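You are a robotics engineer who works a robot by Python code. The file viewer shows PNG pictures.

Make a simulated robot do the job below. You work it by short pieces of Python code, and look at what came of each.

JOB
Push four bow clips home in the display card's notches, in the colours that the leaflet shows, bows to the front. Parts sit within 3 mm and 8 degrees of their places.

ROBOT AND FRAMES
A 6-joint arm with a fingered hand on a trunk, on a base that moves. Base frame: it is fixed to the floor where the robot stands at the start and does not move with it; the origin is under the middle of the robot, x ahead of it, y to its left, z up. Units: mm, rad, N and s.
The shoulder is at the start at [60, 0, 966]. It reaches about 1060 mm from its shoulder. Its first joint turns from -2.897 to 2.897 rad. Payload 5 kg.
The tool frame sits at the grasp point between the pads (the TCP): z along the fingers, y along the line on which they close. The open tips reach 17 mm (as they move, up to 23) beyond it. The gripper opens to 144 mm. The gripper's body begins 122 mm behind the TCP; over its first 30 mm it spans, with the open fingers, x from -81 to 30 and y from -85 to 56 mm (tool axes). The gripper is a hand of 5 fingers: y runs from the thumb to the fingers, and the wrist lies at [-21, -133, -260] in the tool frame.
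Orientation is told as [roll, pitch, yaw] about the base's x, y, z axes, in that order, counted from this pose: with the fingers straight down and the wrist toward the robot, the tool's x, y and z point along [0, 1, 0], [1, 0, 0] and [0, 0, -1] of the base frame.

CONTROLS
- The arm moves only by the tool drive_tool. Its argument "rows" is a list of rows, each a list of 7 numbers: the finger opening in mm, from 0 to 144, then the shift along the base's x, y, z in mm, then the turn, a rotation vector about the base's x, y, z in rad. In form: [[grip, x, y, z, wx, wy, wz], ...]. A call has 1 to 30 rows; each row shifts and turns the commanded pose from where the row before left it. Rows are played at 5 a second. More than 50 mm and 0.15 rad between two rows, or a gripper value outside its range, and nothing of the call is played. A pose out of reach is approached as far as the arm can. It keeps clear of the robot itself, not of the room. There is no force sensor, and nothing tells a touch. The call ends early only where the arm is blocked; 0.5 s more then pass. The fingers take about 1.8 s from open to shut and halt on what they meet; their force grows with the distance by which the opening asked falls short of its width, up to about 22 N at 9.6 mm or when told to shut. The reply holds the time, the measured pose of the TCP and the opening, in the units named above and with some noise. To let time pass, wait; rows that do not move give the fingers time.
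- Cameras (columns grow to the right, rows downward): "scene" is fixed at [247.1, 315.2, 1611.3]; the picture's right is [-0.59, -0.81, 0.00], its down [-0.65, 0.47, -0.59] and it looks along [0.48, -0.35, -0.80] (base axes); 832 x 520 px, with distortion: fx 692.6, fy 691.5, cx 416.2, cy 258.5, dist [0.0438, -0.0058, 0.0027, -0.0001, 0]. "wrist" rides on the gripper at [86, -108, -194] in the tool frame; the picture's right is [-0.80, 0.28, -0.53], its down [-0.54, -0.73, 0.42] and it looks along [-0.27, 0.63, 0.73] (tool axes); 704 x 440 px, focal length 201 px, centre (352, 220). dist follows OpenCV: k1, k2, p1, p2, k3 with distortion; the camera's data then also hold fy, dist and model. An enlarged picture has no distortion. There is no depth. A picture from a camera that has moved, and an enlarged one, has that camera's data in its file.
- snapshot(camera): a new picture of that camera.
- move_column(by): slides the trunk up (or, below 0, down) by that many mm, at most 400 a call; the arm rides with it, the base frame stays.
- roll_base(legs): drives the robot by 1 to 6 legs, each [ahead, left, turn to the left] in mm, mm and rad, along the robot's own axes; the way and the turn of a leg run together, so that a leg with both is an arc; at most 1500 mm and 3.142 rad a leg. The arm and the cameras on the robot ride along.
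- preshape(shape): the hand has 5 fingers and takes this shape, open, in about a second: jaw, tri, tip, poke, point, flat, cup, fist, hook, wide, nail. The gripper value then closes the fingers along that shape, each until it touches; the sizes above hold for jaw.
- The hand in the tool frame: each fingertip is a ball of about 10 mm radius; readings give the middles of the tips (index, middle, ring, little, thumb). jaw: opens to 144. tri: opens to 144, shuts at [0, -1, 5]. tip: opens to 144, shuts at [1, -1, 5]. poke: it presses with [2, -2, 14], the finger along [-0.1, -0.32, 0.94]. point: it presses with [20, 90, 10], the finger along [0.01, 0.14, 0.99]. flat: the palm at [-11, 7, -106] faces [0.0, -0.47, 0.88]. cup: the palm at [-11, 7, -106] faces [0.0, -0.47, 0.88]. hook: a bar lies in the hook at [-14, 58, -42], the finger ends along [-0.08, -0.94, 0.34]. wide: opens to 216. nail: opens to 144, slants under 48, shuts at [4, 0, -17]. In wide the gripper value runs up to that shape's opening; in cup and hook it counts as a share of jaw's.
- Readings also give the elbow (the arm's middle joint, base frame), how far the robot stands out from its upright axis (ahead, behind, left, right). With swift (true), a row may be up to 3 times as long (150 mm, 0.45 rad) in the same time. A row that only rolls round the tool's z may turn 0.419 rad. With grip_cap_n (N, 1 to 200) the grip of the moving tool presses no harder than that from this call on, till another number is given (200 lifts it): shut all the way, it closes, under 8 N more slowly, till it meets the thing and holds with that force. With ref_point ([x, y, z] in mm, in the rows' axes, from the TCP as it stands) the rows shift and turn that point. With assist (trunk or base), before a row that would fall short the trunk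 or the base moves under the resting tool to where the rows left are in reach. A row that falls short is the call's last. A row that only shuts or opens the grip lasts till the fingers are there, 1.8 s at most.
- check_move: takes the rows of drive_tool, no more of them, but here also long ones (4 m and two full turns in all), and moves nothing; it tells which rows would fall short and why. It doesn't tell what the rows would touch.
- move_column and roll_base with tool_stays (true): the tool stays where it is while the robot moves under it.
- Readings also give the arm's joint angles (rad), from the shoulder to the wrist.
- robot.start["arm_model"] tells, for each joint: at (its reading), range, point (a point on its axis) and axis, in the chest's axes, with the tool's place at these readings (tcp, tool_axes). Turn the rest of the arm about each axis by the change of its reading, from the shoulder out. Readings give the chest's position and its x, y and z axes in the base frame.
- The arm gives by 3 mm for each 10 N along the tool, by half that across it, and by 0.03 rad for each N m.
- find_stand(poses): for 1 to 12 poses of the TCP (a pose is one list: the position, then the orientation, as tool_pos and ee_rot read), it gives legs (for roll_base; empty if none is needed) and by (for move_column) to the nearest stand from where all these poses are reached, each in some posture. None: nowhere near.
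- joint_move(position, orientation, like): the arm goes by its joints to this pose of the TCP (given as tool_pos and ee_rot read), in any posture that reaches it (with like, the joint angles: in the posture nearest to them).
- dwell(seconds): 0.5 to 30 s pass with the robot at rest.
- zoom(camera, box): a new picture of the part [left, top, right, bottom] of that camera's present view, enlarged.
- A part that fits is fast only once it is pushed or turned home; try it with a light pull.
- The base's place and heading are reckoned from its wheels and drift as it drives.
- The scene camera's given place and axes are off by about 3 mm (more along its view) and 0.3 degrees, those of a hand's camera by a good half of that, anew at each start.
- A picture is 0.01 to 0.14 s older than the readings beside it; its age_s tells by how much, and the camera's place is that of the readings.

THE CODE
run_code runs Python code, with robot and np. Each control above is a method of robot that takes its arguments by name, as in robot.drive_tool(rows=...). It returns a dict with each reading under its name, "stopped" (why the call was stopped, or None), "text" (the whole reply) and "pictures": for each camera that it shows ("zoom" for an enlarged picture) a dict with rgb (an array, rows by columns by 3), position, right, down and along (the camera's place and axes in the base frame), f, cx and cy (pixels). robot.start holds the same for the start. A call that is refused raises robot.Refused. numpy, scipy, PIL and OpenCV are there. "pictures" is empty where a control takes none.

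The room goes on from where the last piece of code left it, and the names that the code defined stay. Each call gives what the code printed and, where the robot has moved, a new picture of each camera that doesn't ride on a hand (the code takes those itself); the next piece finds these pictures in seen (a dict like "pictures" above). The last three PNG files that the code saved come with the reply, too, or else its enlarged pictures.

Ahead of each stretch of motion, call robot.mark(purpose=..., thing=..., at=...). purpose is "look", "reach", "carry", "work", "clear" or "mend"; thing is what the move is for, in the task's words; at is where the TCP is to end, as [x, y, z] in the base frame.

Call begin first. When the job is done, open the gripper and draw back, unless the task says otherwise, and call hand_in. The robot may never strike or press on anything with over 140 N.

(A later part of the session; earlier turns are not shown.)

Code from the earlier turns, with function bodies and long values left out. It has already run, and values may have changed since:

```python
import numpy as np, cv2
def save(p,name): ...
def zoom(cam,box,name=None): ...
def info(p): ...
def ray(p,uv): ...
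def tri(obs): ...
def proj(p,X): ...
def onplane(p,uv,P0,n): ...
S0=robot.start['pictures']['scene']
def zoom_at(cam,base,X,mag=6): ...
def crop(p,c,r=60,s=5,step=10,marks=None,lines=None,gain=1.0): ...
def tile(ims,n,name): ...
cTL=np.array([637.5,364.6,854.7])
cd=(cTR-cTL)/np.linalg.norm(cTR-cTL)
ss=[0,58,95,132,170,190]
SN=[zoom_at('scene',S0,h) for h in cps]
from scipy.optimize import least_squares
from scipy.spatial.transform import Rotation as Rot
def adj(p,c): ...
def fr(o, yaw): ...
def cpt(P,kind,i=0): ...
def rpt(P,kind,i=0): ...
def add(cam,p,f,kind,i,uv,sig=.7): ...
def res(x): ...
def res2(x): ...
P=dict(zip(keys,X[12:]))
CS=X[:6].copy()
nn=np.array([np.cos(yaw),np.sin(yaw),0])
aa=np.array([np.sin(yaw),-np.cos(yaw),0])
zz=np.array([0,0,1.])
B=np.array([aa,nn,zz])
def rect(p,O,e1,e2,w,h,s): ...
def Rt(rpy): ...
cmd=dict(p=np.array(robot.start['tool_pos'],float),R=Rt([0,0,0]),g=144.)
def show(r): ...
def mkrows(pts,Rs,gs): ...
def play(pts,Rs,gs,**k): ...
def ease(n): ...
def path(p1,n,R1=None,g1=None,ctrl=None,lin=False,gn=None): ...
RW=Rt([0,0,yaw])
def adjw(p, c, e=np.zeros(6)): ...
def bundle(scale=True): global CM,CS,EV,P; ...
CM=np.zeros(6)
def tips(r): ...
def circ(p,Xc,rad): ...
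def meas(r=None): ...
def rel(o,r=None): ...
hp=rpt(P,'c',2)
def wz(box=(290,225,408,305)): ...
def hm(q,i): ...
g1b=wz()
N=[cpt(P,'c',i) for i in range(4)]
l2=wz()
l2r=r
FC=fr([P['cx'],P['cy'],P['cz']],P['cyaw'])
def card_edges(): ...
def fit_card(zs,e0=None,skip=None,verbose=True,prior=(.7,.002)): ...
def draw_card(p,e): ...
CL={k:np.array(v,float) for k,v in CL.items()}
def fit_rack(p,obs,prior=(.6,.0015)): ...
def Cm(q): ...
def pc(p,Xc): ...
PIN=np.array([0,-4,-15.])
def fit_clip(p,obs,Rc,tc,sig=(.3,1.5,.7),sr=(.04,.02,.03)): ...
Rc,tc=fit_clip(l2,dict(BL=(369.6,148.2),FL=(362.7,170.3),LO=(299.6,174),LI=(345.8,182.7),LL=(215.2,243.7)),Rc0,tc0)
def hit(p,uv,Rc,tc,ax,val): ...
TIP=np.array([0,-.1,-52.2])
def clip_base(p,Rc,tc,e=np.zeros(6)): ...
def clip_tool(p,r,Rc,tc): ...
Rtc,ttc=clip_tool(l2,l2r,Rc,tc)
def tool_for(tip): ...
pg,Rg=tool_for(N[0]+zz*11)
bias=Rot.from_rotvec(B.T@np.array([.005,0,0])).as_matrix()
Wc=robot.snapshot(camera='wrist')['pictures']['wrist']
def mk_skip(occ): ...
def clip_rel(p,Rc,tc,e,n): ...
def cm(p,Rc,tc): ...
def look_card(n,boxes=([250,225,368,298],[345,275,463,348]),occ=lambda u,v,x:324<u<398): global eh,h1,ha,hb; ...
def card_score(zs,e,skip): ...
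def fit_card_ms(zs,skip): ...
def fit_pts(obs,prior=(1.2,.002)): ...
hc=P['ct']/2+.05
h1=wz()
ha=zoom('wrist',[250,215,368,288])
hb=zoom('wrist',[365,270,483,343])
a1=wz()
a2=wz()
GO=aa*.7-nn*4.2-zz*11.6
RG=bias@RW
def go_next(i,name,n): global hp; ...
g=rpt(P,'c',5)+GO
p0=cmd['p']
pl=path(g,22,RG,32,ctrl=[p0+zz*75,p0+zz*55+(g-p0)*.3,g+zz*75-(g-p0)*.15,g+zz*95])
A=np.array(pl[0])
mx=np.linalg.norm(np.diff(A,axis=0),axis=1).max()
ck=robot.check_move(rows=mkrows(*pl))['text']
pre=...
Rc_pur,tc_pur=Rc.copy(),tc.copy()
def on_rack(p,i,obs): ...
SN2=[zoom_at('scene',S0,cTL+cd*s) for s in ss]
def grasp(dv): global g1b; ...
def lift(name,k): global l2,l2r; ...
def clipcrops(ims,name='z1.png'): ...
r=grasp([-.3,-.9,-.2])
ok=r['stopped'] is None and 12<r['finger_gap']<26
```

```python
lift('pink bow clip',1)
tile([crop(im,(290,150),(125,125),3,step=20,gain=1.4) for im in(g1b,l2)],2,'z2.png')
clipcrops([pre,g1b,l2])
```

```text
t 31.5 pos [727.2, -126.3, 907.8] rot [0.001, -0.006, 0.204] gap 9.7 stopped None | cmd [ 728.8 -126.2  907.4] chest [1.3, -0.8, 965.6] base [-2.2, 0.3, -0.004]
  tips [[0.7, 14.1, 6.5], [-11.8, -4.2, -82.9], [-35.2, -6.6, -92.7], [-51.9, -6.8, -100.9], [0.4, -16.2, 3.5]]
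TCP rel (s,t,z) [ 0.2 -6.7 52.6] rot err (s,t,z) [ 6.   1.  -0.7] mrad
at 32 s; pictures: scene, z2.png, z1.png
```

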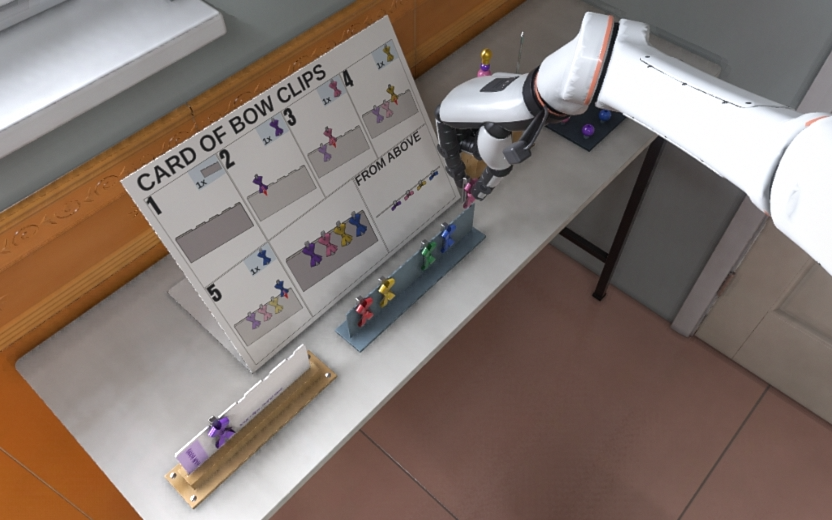

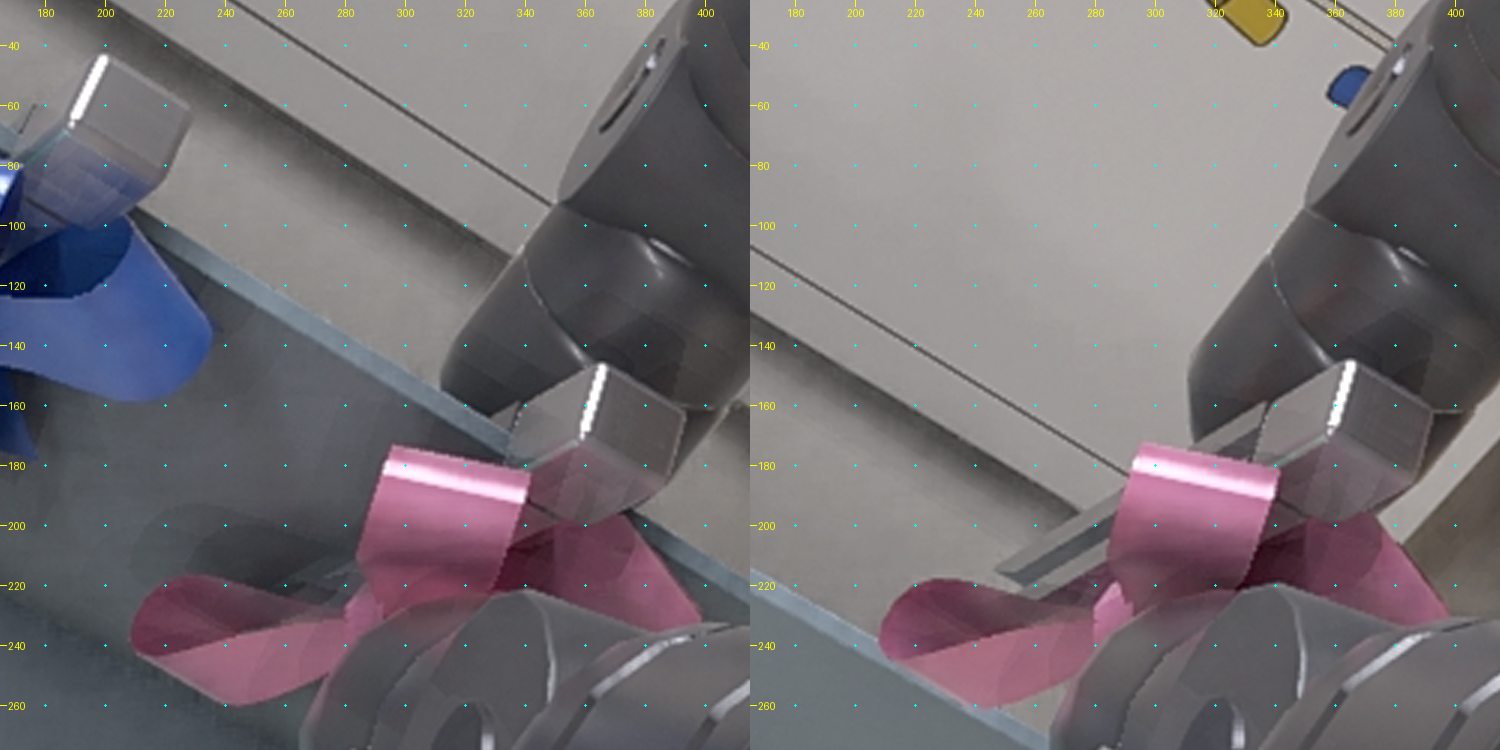

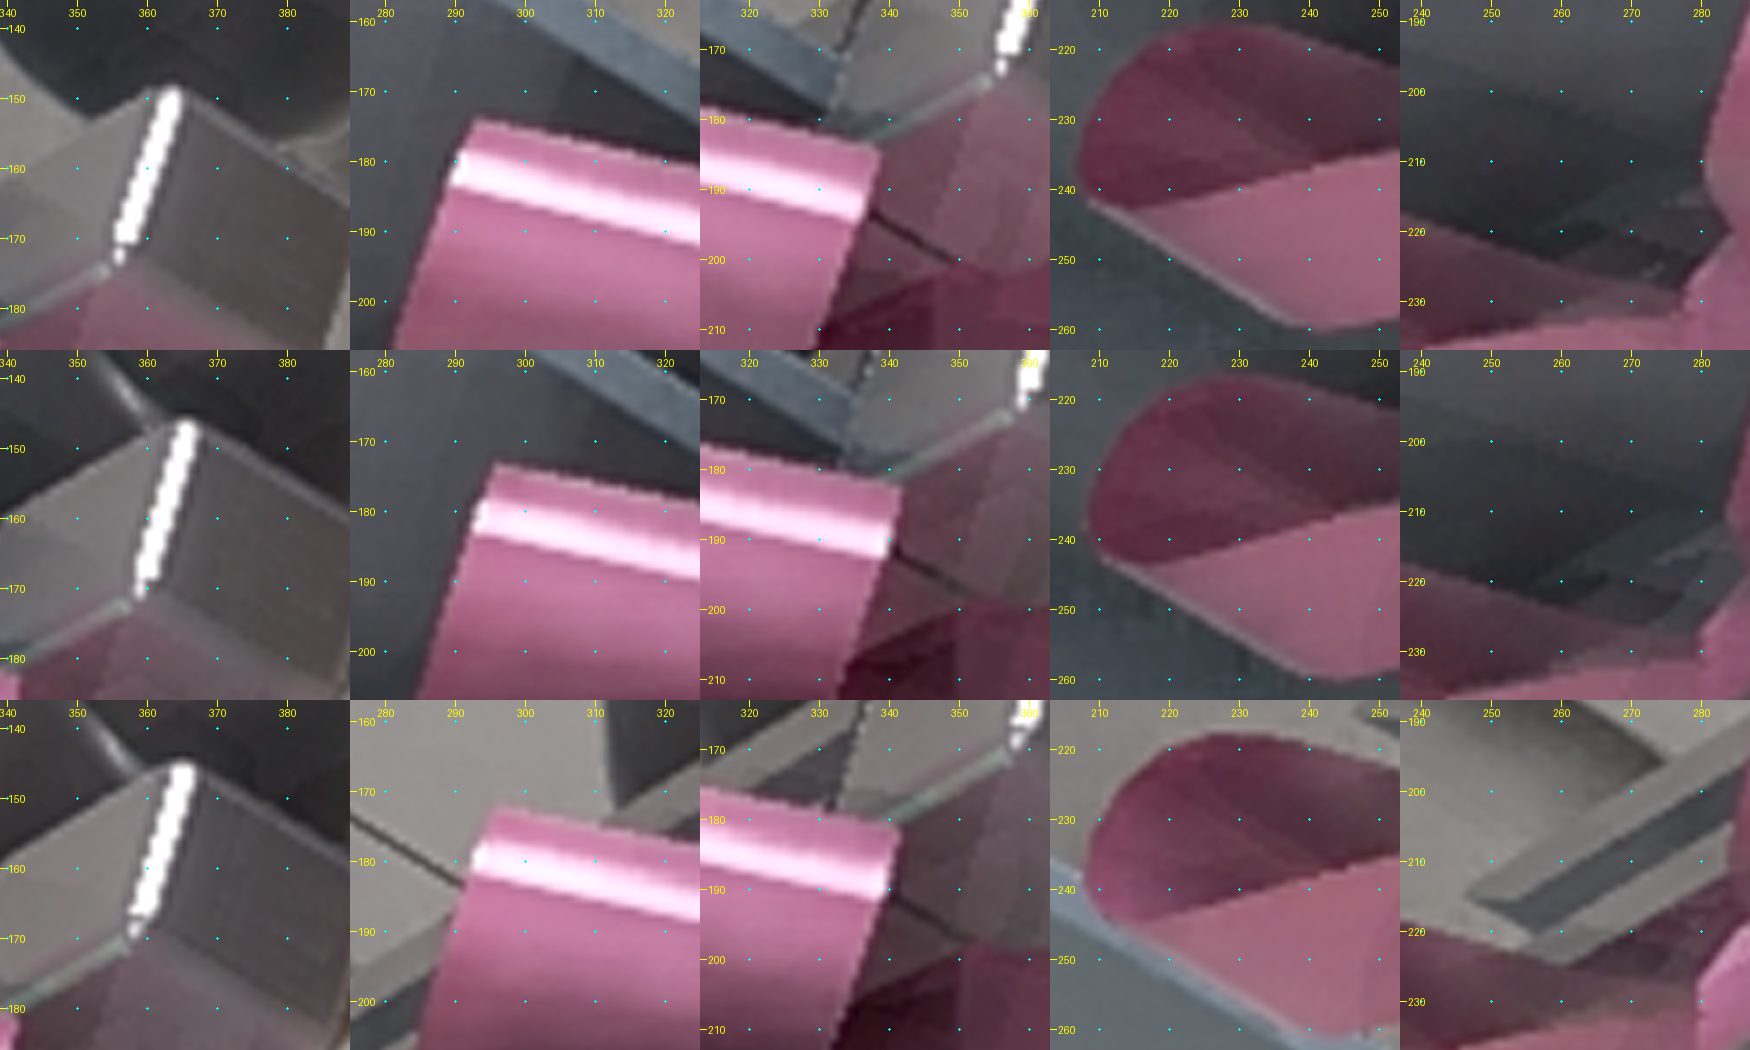

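```python
CL['TP']=np.array([-3.55,2.45,-52.2])
def cm(p,Rc,tc):return [pc(p,Rc@x+tc) for x in CL.values()]
# card now leans 1 mm forward at its top
CT=-1.0
FC0=FC
def FC(s,t,z):return FC0(s,t+CT*(1+z/75.),z)
CE=card_edges();N=[FC(38*i,0,0) for i in range(4)]
Rp,tp=on_rack(g1b,5,[('BL',5,(365.4,147.6)),('FL',5,(359,170.3)),('BL',4,(199.3,44.6)),('FL',4,(188.9,66))])
Rp,tp=fit_clip(g1b,dict(BL=(365.4,147.6),FL=(359,170.3),LO=(295.7,173.2),LI=(341.8,182.6),LL=(210.3,242.7)),Rp,tp,sig=(.3,.3,.1),sr=(.01,.02,.03))
Rc,tc=fit_clip(l2,dict(BL=(365,146.4),FL=(358.1,168.6),LO=(295.4,172.2),LI=(341.4,181.3),LL=(209.7,243.7),TP=(247.7,215.8)),Rp,tp)
print('tip vs purple',Rc_pur.T@(tc+Rc@TIP-tc_pur-Rc_pur@TIP),np.degrees(Rot.from_matrix(Rc_pur.T@Rc).as_rotvec()))
# commanded pose that put the purple tip at (0.5,0.0,-7.8) of the first notch as it then stood
REF=dict(p=np.array([638.2,306.7,891.3]),R=bias@Rg,tip=FC0(0.5,0,-7.8))
Rtc_pur,ttc_pur=Rtc.copy(),ttc.copy()
def cmd_for(tip,Rc,tc):
    Rtcam=Rtc_pur@Rc_pur.T
    dtip=Rtcam@(tc+Rc@TIP-tc_pur-Rc_pur@TIP);tp_=ttc_pur+Rtc_pur@TIP
    lean=Rot.from_rotvec(aa*(-CT/75.)*np.sign((np.cross(aa,zz))@(-nn))).as_matrix()
    R=lean@REF['R']@Rtc_pur@(Rtcam@Rc).T
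    off=REF['tip']-(REF['p']+REF['R']@tp_)
    return tip-off-R@(tp_+dtip),R
def carry(k,n):
    pg,Rg2=cmd_for(N[k]+zz*8,Rc,tc);p0=cmd['p'].copy()
    pl=path(pg,n,Rg2,ctrl=[p0+zz*25+(pg-p0)*.2,pg+zz*42+aa*12])
    A=np.array(pl[0]);print(np.round((A-pg)@B.T).tolist(),np.linalg.norm(np.diff(A,axis=0),axis=1).max(),np.degrees(B@Rot.from_matrix(Rg2@RW.T).as_rotvec()))
    return pl
pl=carry(1,18)
```

```text
rack fit [ 0.5 -1.9  2.5] [-0.2  0.4 -1.7] [ 0.7  0.8 -0.4 -0.  -0.1 -0.3 -0.1 -0.3]
pinch point of this clip vs purple grip [ 0.4  1.3 -2.8]
clip moved [-0.3 -0.2 -0. ] deg [-0.7  0.9  1.2] res [-0.2  0.4 -0.3 -0.1  0.6  0.1 -0.1 -0.3  0.2 -0.1]
clip moved [-0.4 -0.3  0.7] deg [-0.4 -0.6 -0.3] res [-0.3  0.3  0.   0.2  0.2 -0.  -0.1 -0.3  0.9 -0.4 -0.6  0.3]
tip vs purple [-0.5  0.3 -2.2] [-0.9  0.4 -0. ]
[[402.0, 3.0, -1.0], [395.0, 3.0, 1.0], [383.0, 3.0, 4.0], [364.0, 3.0, 7.0], [338.0, 3.0, 12.0], [304.0, 2.0, 16.0], [265.0, 2.0, 19.0], [221.0, 2.0, 22.0], [176.0, 1.0, 24.0], [133.0, 1.0, 25.0], [94.0, 1.0, 24.0], [61.0, 0.0, 21.0], [35.0, 0.0, 18.0], [18.0, 0.0, 13.0], [7.0, 0.0, 8.0], [2.0, 0.0, 4.0], [0.0, 0.0, 1.0], [0.0, 0.0, 0.0]] 45.03178111204635 [ 2.3 -0.3 -1.2]
at 32 s; pictures: none, as the robot has not moved
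```

```python
def after_close(p,i,Rp,tp,dv,j,obs):
    # camera pose from the pre-grasp fit plus the commanded step, refined on an unmoved neighbour j
    off=np.array([42.*(j-i),0,0])
    def pose(x):return Rp,tp-Rp@(np.array(dv)+x)
    def rs(x):
        R,t=pose(x);return np.r_[np.concatenate([(pc(p,R@(np.array(c)+off)+t)-uv)/.4 for c,uv in obs]),x/.4]
    s=least_squares(rs,np.zeros(3));print('extra step',np.round(s.x,2),np.round(s.fun*.4,1));R,t=pose(s.x)
    print('vs purple',R.T@((t+R@PIN)-(tc_pur+Rc_pur@PIN)));return R,t
cBL,cFL=(-3.27,2.75,0),(-3.27,-2.75,0)
Rp,tp=on_rack(pre,5,[('BL',5,(363.3,150)),('FL',5,(356,172.5)),('BL',4,(193.3,44)),('FL',4,(182.8,66.3))])
Rp,tp=after_close(g1b,5,Rp,tp,[-.3,-.9,-.2],4,[(cBL,(199.3,44.6)),(cFL,(188.9,66))])
Rp,tp=fit_clip(g1b,dict(BL=(365.4,147.6),FL=(359,170.3),LO=(295.7,173.2),LI=(341.8,182.6),LL=(210.3,242.7)),Rp,tp,sig=(.8,.3,.1),sr=(.01,.02,.03))
Rc,tc=fit_clip(l2,dict(BL=(365,146.4),FL=(358.1,168.6),LO=(295.4,172.2),LI=(341.4,181.3),LL=(209.7,243.7),TP=(247.7,215.8)),Rp,tp)
print('tip vs purple',Rc_pur.T@(tc+Rc@TIP-tc_pur-Rc_pur@TIP),np.degrees(Rot.from_matrix(Rc_pur.T@Rc).as_rotvec()))
pl=carry(1,17)
```

```text
rack fit [1.2 0.6 0.2] [ 0.   0.3 -0.6] [ 0.1  0.2 -0.2 -0.   0.2  0.2 -0.1 -0.3]
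pinch point of this clip vs purple grip [-1.2 -1.  -0.2]
extra step [-0.7  0.3  0. ] [ 0.1 -0.2 -0.2  0.1 -0.7  0.3  0. ]
vs purple [-0.2 -0.4 -0. ]
clip moved [-0.8  0.  -0. ] deg [-0.2  0.4  1.1] res [ 0.3  0.1 -0.1  0.  -0.1  0.1 -0.  -0.2  0.  -0. ]
clip moved [-0.1  0.1 -0. ] deg [-0.6 -0.3 -0.1] res [ 0.  -0.   0.2  0.2 -0.3 -0.  -0.1 -0.1  0.4 -0.1 -0.3  0.1]
tip vs purple [-1.2 -0.7 -0.1] [-0.6  0.2 -0.1]
[[401.0, 2.0, 1.0], [393.0, 2.0, 3.0], [379.0, 2.0, 6.0], [358.0, 2.0, 10.0], [328.0, 2.0, 14.0], [290.0, 1.0, 19.0], [247.0, 1.0, 22.0], [200.0, 1.0, 25.0], [153.0, 1.0, 26.0], [109.0, 1.0, 25.0], [71.0, 0.0, 23.0], [42.0, 0.0, 19.0], [21.0, 0.0, 14.0], [9.0, 0.0, 9.0], [3.0, 0.0, 5.0], [0.0, 0.0, 1.0], [0.0, 0.0, 0.0]] 47.15922820906781 [ 2.  -0.1 -1.2]
at 32 s; pictures: none, as the robot has not moved
```

```python
r=play(*pl);rel(N[1])
def shots(k):
    global h1,ha,hb,Wc
    Wc=robot.snapshot(camera='wrist')['pictures']['wrist']
    h1=wz();q=adjw(Wc,CM)
    ha=zoom_at('wrist',q,FC(-40,0,4));hb=zoom_at('wrist',q,FC(135,0,4))
    e=np.zeros(6)
    pa=proj(adjw(ha,CM),FC(-51.1,0,4))[0];pb=proj(adjw(hb,CM),FC(135.1,0,4))[0];pn=proj(adjw(h1,CM),FC(38*k-6.67,0,4))[0]
    tile([crop(ha,pa,(35,30),7,step=10),crop(h1,pn,(35,30),7,step=10,marks=cm(h1,Rc,tc)),crop(hb,pb,(35,30),7,step=10)],3,'z1.png')
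    crop(h1,(270,190),(190,110),4,step=20,marks=cm(h1,Rc,tc),lines=draw_card(h1,e)).save('z2.png')
shots(1)
```

```text
t 35.7 pos [644.5, 267.7, 906.9] rot [0.001, -0.035, 0.181] gap 9.7 stopped None | cmd [644.8 268.7 907. ] chest [1.7, 0.8, 965.4] base [-2.2, 0.3, -0.004]
  tips [[0.7, 14.1, 6.5], [-11.8, -4.2, -82.9], [-35.2, -6.6, -92.7], [-51.9, -6.8, -100.9], [0.4, -16.2, 3.5]]
TCP rel (s,t,z) [ 1.6 -7.1 48.8] rot err (s,t,z) [ 35.    0.6 -23.7] mrad
at 36 s; pictures: scene, z1.png, z2.png
```

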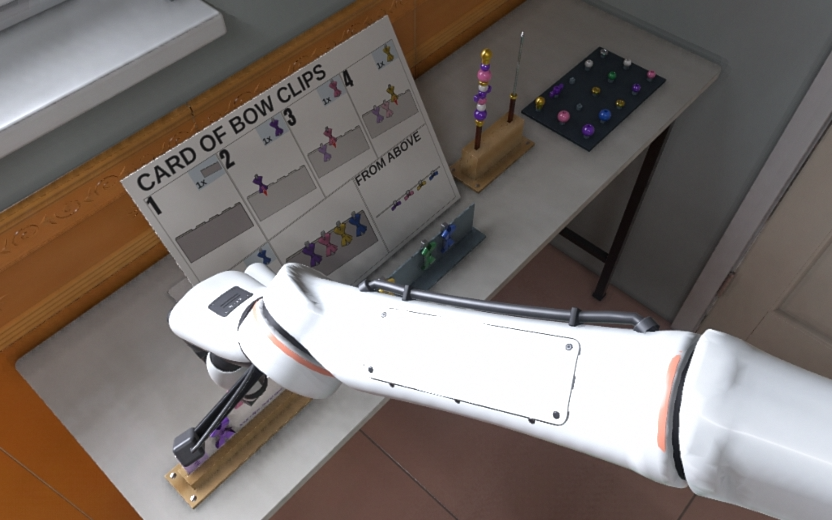

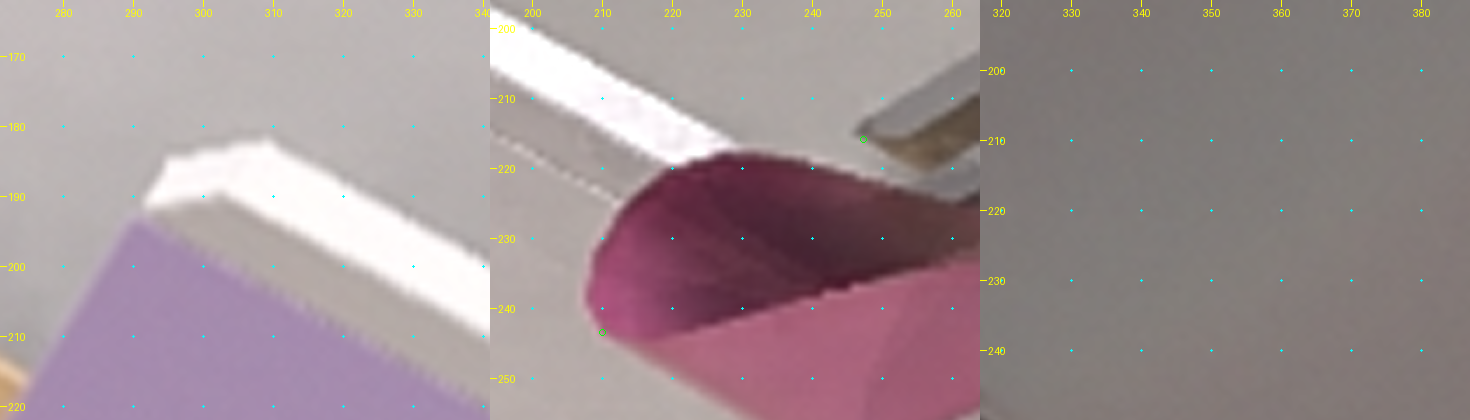

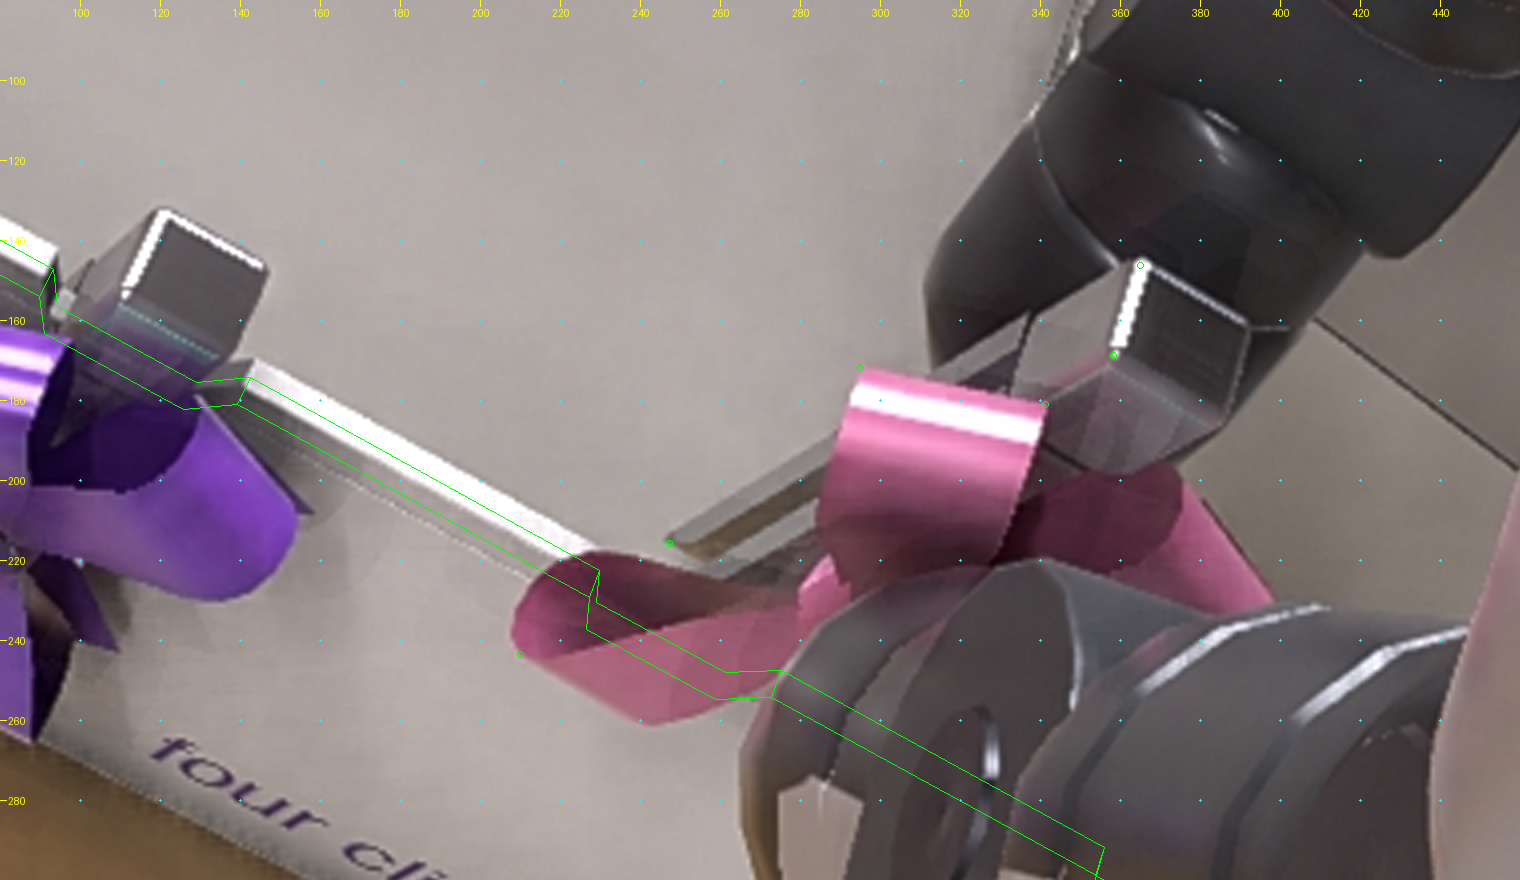

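```python
tile([crop(h1,(95,148),(25,22),9,step=10),crop(h1,(140,174),(25,22),9,step=10),crop(h1,(215,214),(25,22),9,step=10)],3,'z1.png')
def cam_pred(p,tip):
    lean=Rot.from_rotvec(aa*(-CT/75.)).as_matrix();Rcl=lean@B.T
    Rcam=Rcl@Rc.T;q=dict(p);q['position']=tip-Rcam@(tc+Rc@TIP);q['right'],q['down'],q['along']=Rcam.T;return q
def tip_fit(k,tip,obs,prior=(.8,.8,.5),pr=.003):
    # obs: (picture, card point, pixel); unknown: where the held clip's tip is, and a small turn
    def cam(p,x):
        q=cam_pred(p,tip);dR=Rot.from_rotvec(x[3:]).as_matrix()
        q['position']=tip+B.T@x[:3]+dR@(q['position']-tip)
        for a in('right','down','along'):q[a]=dR@q[a]
        return q
    def rs(x):return np.r_[np.concatenate([(proj(cam(p,x),Xp)[0]-uv)/.4 for p,Xp,uv in obs]),x[:3]/prior,x[3:]/pr]
    s=least_squares(rs,np.zeros(6),x_scale=[1,1,1,.004,.004,.004]);o=B@(tip-N[k])+s.x[:3]
    sd=np.sqrt(np.diag(np.linalg.inv(s.jac.T@s.jac)))
    with np.printoptions(precision=2):print('tip rel notch',o,'sd',sd[:3],'turn mrad',B@s.x[3:]*1000,'res',np.round(s.fun[:-6]*.4,1))
    return o,lambda p:cam(p,s.x)
```

```text
at 36 s; pictures: z1.png
```

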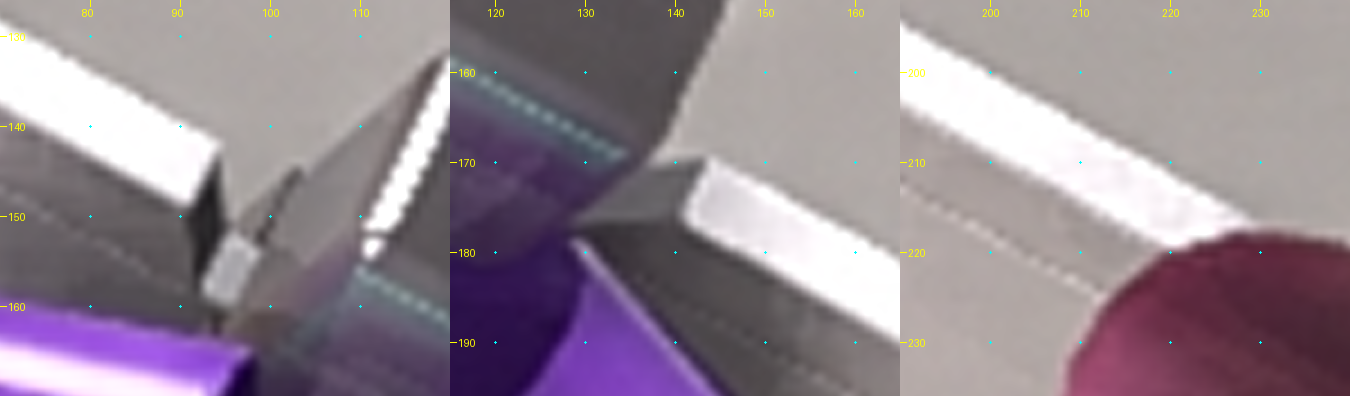

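```python
o,cf=tip_fit(1,N[1]+zz*8,[(ha,FC(-51.1,hc,4),(309.3,182)),(ha,FC(-51.1,-hc,4),(302.7,189.5)),(h1,FC(-6.67,hc,4),(94.4,142)),(h1,FC(-6.67,-hc,4),(91.1,149.2)),(h1,FC(6.67,hc,4),(143.5,169.5)),(h1,FC(6.67,-hc,4),(140.6,176.6))])
def dc(q):return [proj(q,np.array([a,b])) for a,b,_ in CE]
crop(h1,(190,195),(120,70),6,step=20,marks=cm(h1,Rc,tc),lines=dc(cf(h1))).save('z1.png')
```

```text
tip rel notch [-0.38 -0.56  6.95] sd [0.05 0.16 0.28] turn mrad [-0.07  0.21 -2.78] res [-0.5 -0.1  1.   0.1 -0.1  0.1 -0.4  0.   0.  -0.1 -0.3 -0. ]
at 36 s; pictures: z1.png
```

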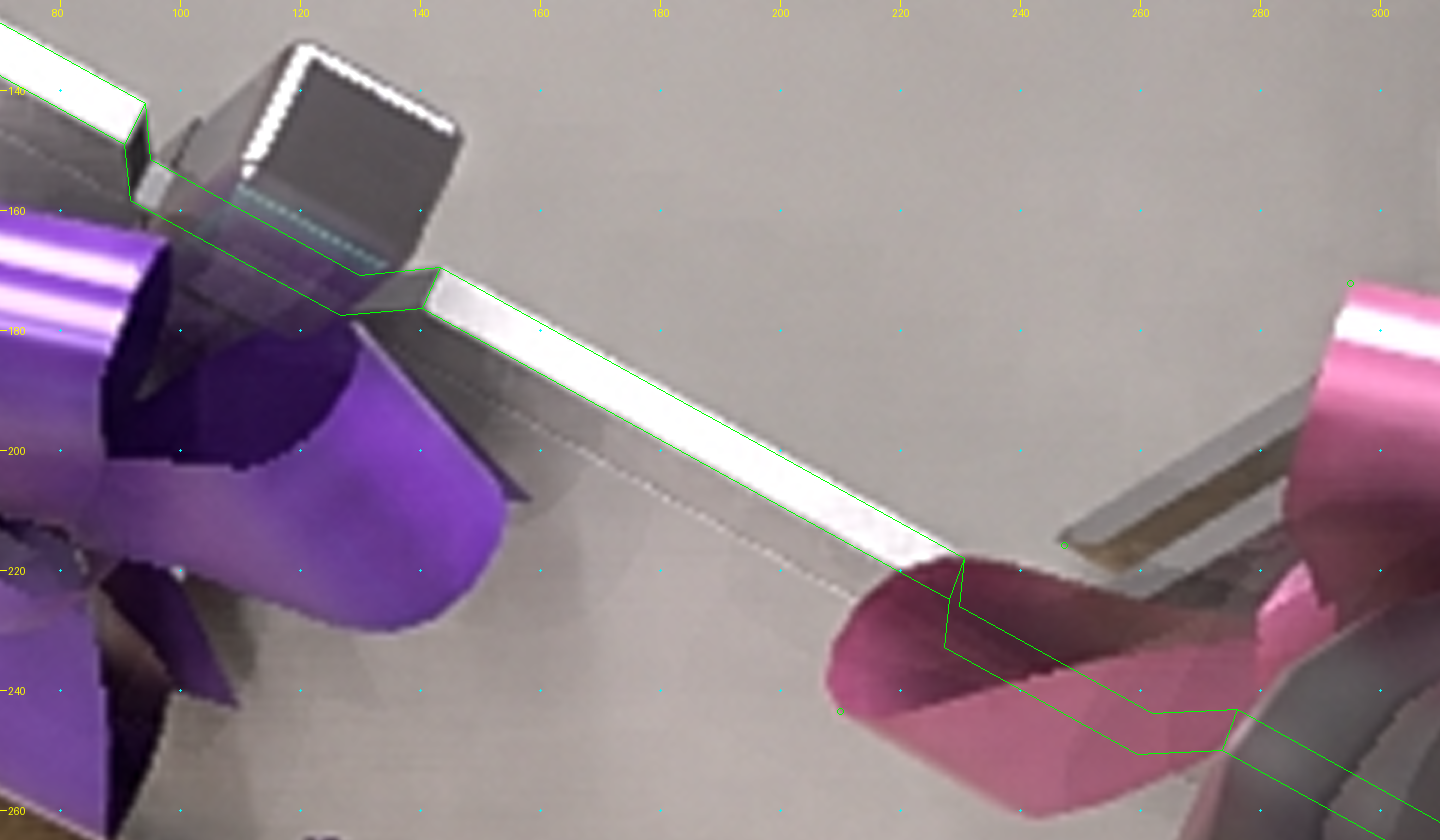

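```python
DN=-zz+nn*(-CT/75.)
def enter(k,name,o,dt=.2):
    global tipz,h1
    p0=cmd['p'].copy();c=-aa*o[0]*.8+nn*(-o[1]+dt);D=o[2]+8
    robot.mark(purpose='work',thing=name,at=[float(v) for v in p0+c+DN*(o[2]+41.9)])
    r=play([p0+c*a+DN*D*f for a,f in[(.8,.12),(1,.3),(1,.52),(1,.76),(1,1)]],[cmd['R']]*5,[0]*5);rel(N[k])
    tipz=-8;h1=wz()
    crop(h1,(250,190),(160,90),5,step=20,marks=cm(h1,Rc,tc),lines=dc(cam_pred(h1,N[k]+DN*8))).save('z1.png')
enter(1,'pink bow clip',o)
```

```text
t 37.0 pos [644.8, 269.0, 892.5] rot [0.001, -0.035, 0.183] gap 9.7 stopped None | cmd [645.8 268.6 892.1] chest [1.7, 0.8, 965.4] base [-2.2, 0.3, -0.004]
  tips [[0.7, 14.1, 6.5], [-11.8, -4.2, -82.9], [-35.2, -6.6, -92.7], [-51.9, -6.8, -100.9], [0.4, -16.2, 3.5]]
TCP rel (s,t,z) [ 0.4 -6.6 34.4] rot err (s,t,z) [ 35.    0.6 -21.7] mrad
at 37 s; pictures: scene, z1.png
```

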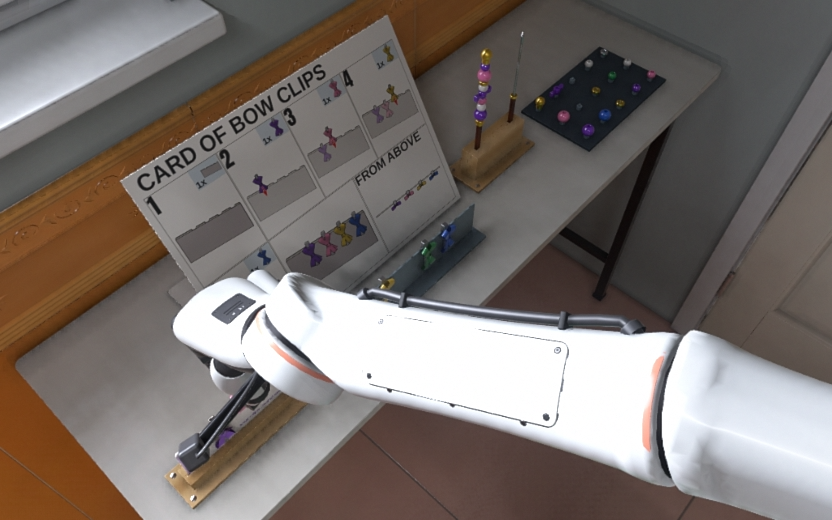

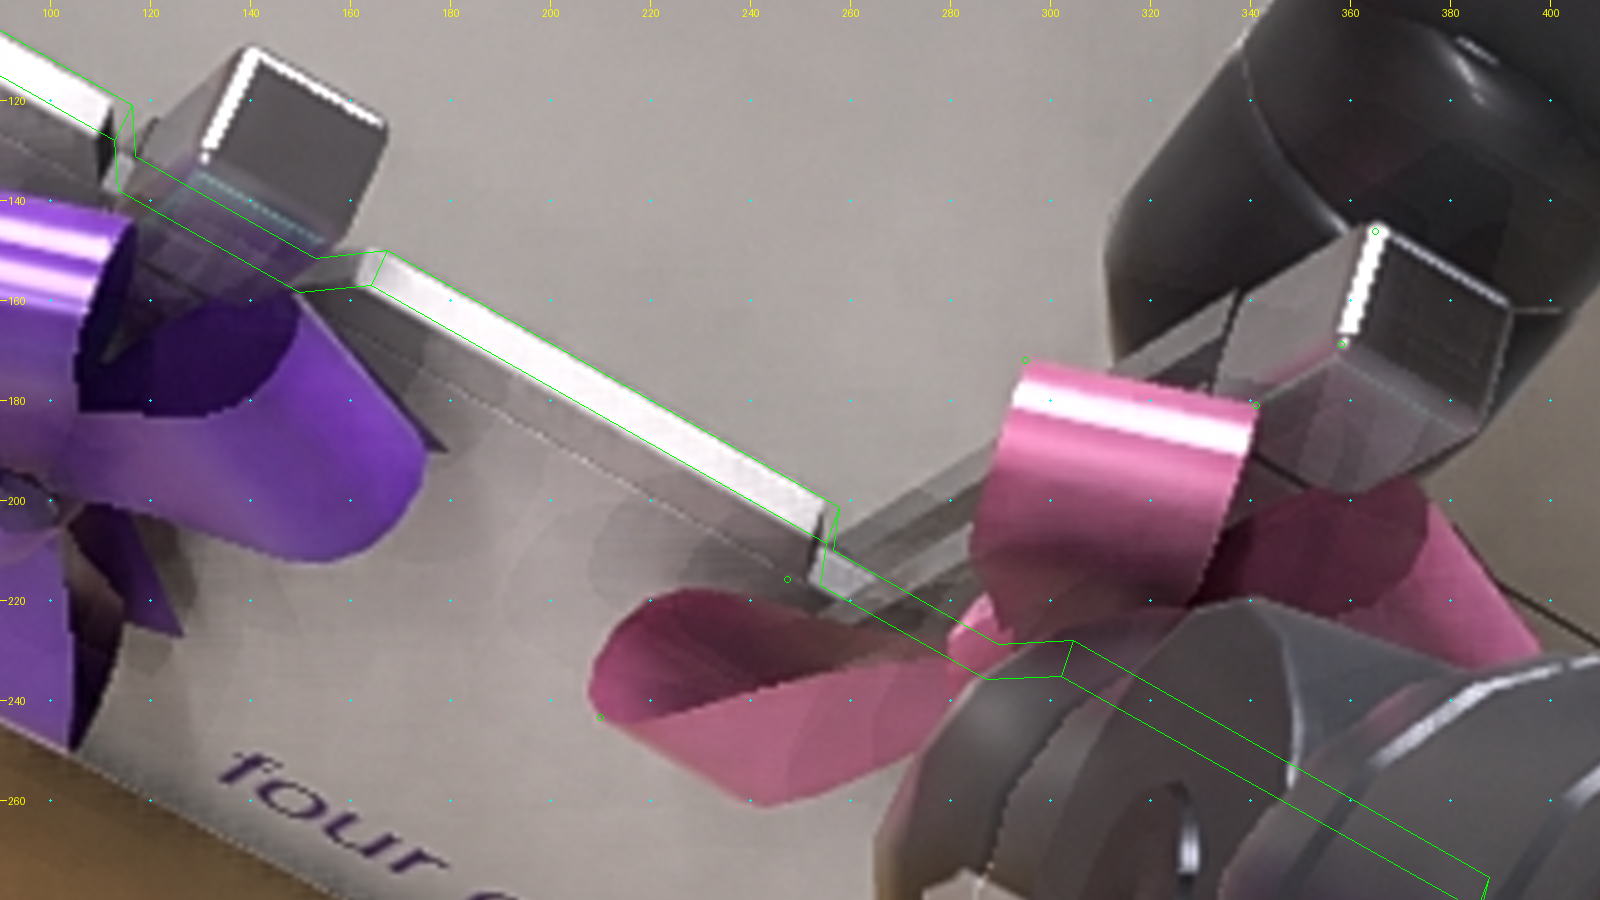

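```python
def home(k,ds):
    global a1,a2
    p0=cmd['p'].copy();R=cmd['R'];D=39.0
    r=play([p0+aa*ds*min(1,f*2.5)+DN*D*f for f in(.1,.27,.46,.64,.78,.88,.95,1,1)],[R]*9,[0]*9);rel(N[k])
    a1=wz()
    p1=cmd['p'].copy()
    r=play([p1-DN*3,p1-DN*5.5,p1-DN*7.5],[R]*3,[0]*3);rel(N[k])
    a2=wz()
    tile([crop(a,(310,190),(115,65),6,step=20,marks=cm(a,Rc,tc),gain=1.2) for a in(a1,a2)],1,'z1.png')
home(1,-.5)
```

```text
t 39.1 pos [647.0, 269.5, 857.8] rot [0.002, -0.039, 0.18] gap 10.7 stopped None | cmd [646.2 269.1 853.1] chest [1.3, 0.6, 965.4] base [-2.2, 0.3, -0.004]
  tips [[1.4, 13.8, 4.9], [-12.1, -3.4, -83.2], [-35.9, -6.0, -92.9], [-52.8, -7.2, -100.4], [0.4, -16.2, 3.5]]
TCP rel (s,t,z) [ 0.4 -4.3 -0.3] rot err (s,t,z) [ 39.    1.5 -24.7] mrad
t 40.0 pos [646.7, 267.3, 860.4] rot [0.0, -0.034, 0.18] gap 10.7 stopped None | cmd [646.1 269.1 860.6] chest [1.8, 0.8, 965.3] base [-2.2, 0.3, -0.004]
  tips [[1.4, 13.8, 4.9], [-12.1, -3.4, -83.2], [-35.9, -6.0, -92.9], [-52.8, -7.2, -100.4], [0.8, -15.7, 4.5]]
TCP rel (s,t,z) [ 2.5 -5.   2.3] rot err (s,t,z) [ 34.   -0.4 -24.7] mrad
at 40 s; pictures: scene, z1.png
```

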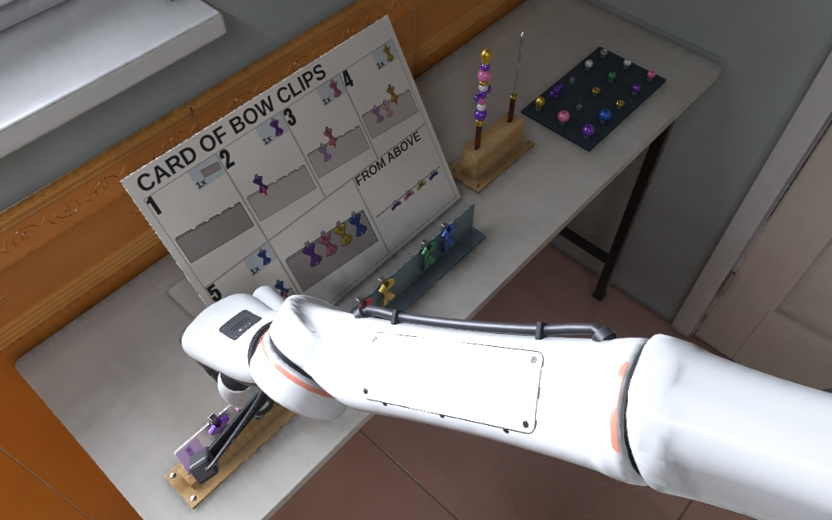

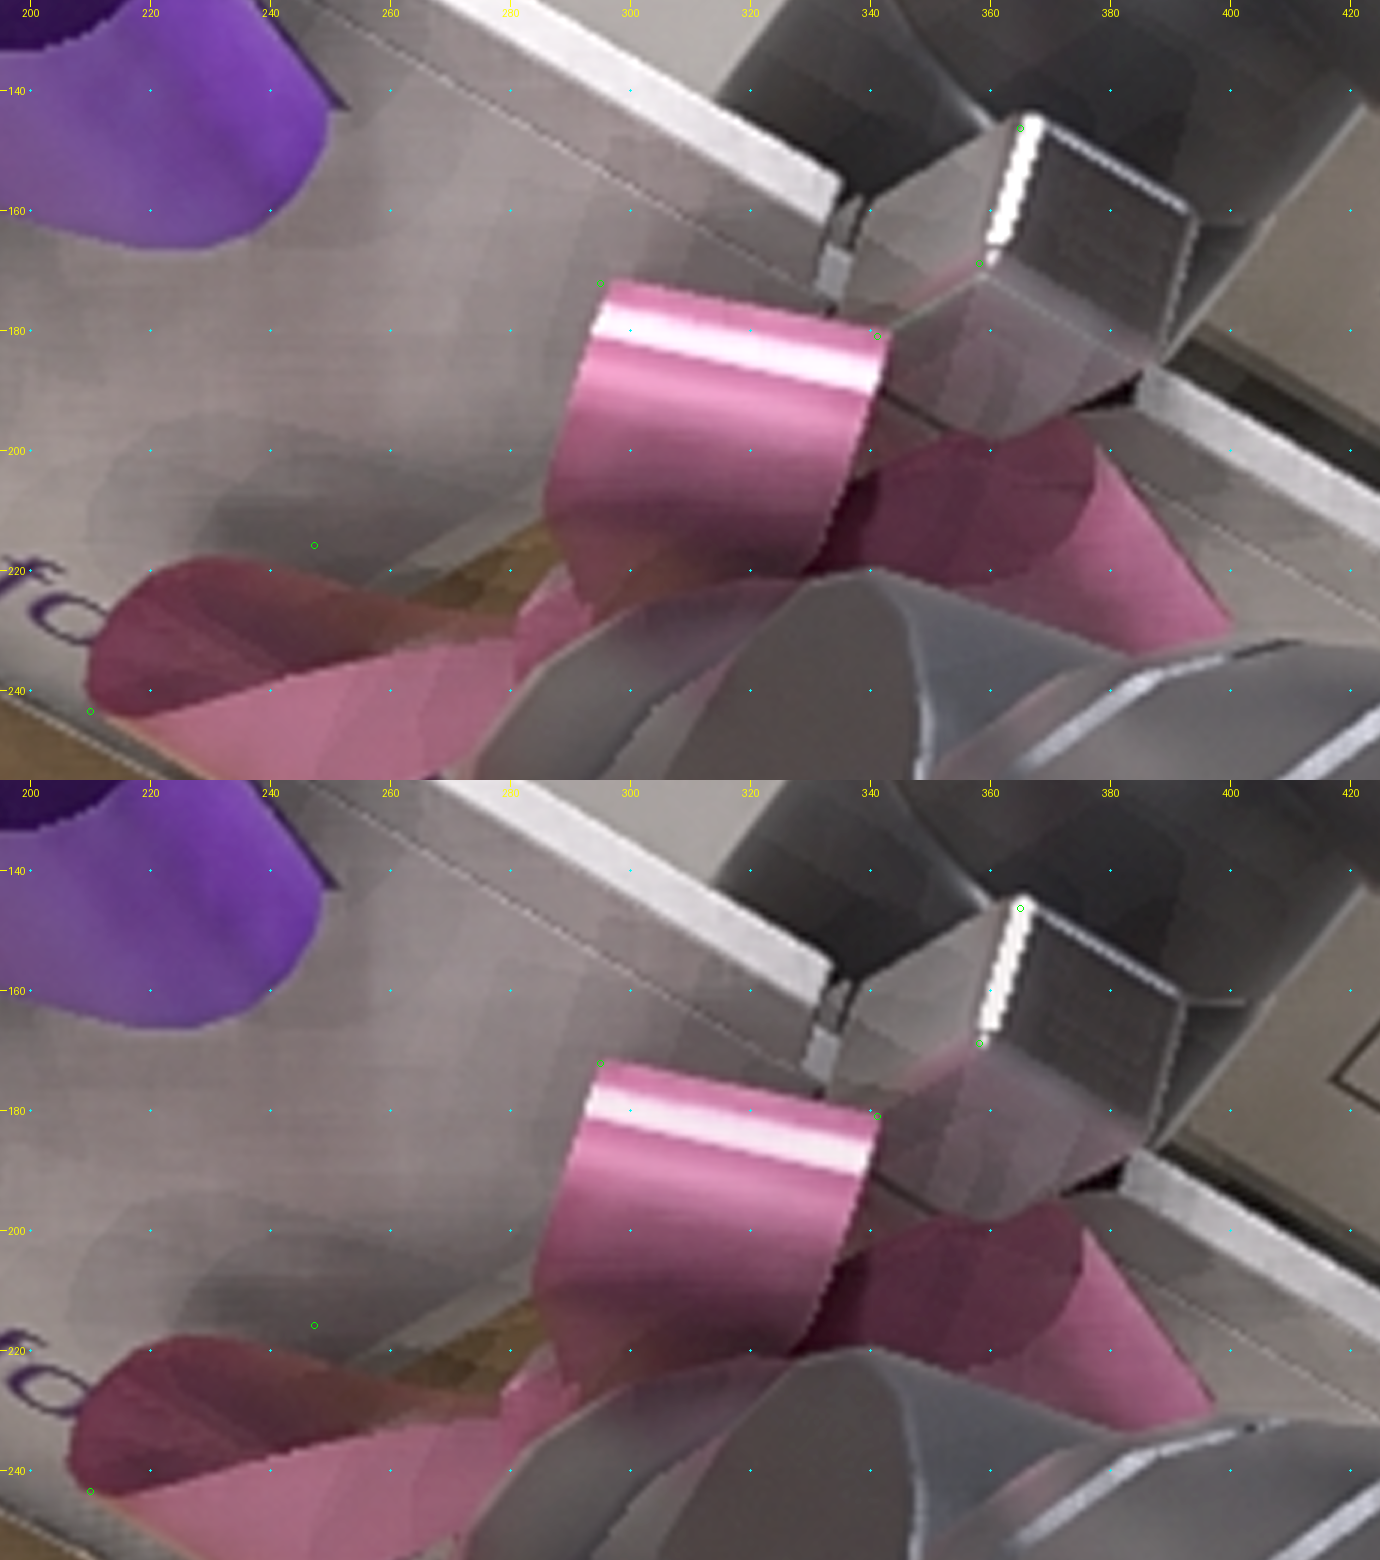

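```python
GO=aa*.2-nn*5.0-zz*11.8
def plan_next(i,n):
    g=rpt(P,'c',i)+GO;p0=cmd['p']
    pl=path(g,n,RG,32,ctrl=[p0+zz*75,p0+zz*55+(g-p0)*.3,g+zz*75-(g-p0)*.15,g+zz*95])
    A=np.array(pl[0]);return np.linalg.norm(np.diff(A,axis=0),axis=1).max(),robot.check_move(rows=mkrows(*pl))['text']
mx,ck=plan_next(1,15);print(mx,ck)
def pre_crop(i,j):
    global pre
    pre=wz();q=adjw(pre,CM)
    tile([crop(pre,proj(q,rpt(P,'c',m)-aa*3.3)[0],(25,25),9,step=10,gain=1.3) for m in(j,i)],2,'z1.png');save(pre,'z2.png')
if mx<50 and 'every row is in reach' in ck:
    r=go_next(1,('pink bow clip','yellow bow clip'),15)
    pre_crop(1,0)
    SN2=[zoom_at('scene',S0,cTL+cd*s) for s in ss]
    tile([crop(p,proj(p,cTL+cd*s)[0],48,4) for L in(SN,SN2) for p,s in[(L[0],0),(L[2],95),(L[3],132),(L[5],190)]],4,'z3.png')
```

```text
37.343538928617996 every row is in reach
fingertips at the last pose, as now bent (base frame): [[708.0, 42.0, 838.0], [693.0, 25.0, 926.0], [695.0, 1.0, 936.0], [697.0, -16.0, 943.0], [678.0, 35.0, 839.0]]
t 41.7 pos [646.7, 267.3, 860.5] rot [0.0, -0.034, 0.18] gap 32.0 stopped None | cmd [646.1 269.1 860.6] chest [1.8, 0.8, 965.4] base [-2.2, 0.3, -0.004]
  tips [[0.1, 26.5, 5.3], [-12.2, -5.5, -70.3], [-34.5, -9.8, -78.7], [-52.0, -11.5, -90.5], [0.2, -27.0, 4.2]]
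[[39.0, -5.0, 7.0], [40.0, -5.0, 18.0], [46.0, -5.0, 32.0], [59.0, -5.0, 44.0], [81.0, -5.0, 52.0], [112.0, -5.0, 57.0], [149.0, -5.0, 60.0], [186.0, -5.0, 60.0], [219.0, -5.0, 58.0], [245.0, -5.0, 52.0], [261.0, -4.0, 40.0], [270.0, -4.0, 24.0], [273.0, -4.0, 6.0], [274.0, -4.0, -9.0], [274.0, -4.0, -15.0]] 37.343538928617996
t 45.2 pos [693.4, 36.4, 843.2] rot [-0.002, -0.006, 0.205] gap 32.1 stopped None | cmd [694.8  38.6 843.4] chest [0.4, 0.2, 966.0] base [-2.2, 0.3, -0.004]
  tips [[0.1, 26.5, 5.3], [-11.8, -4.6, -67.2], [-34.5, -9.8, -78.7], [-51.6, -12.2, -88.0], [-1.1, -28.8, 3.5]]
TCP rel (s,t,z) [  2.   -6.8 -12. ] rot err (s,t,z) [ 6.  -2.   0.3] mrad
at 45 s; pictures: scene, z1.png, z2.png, z3.png
```

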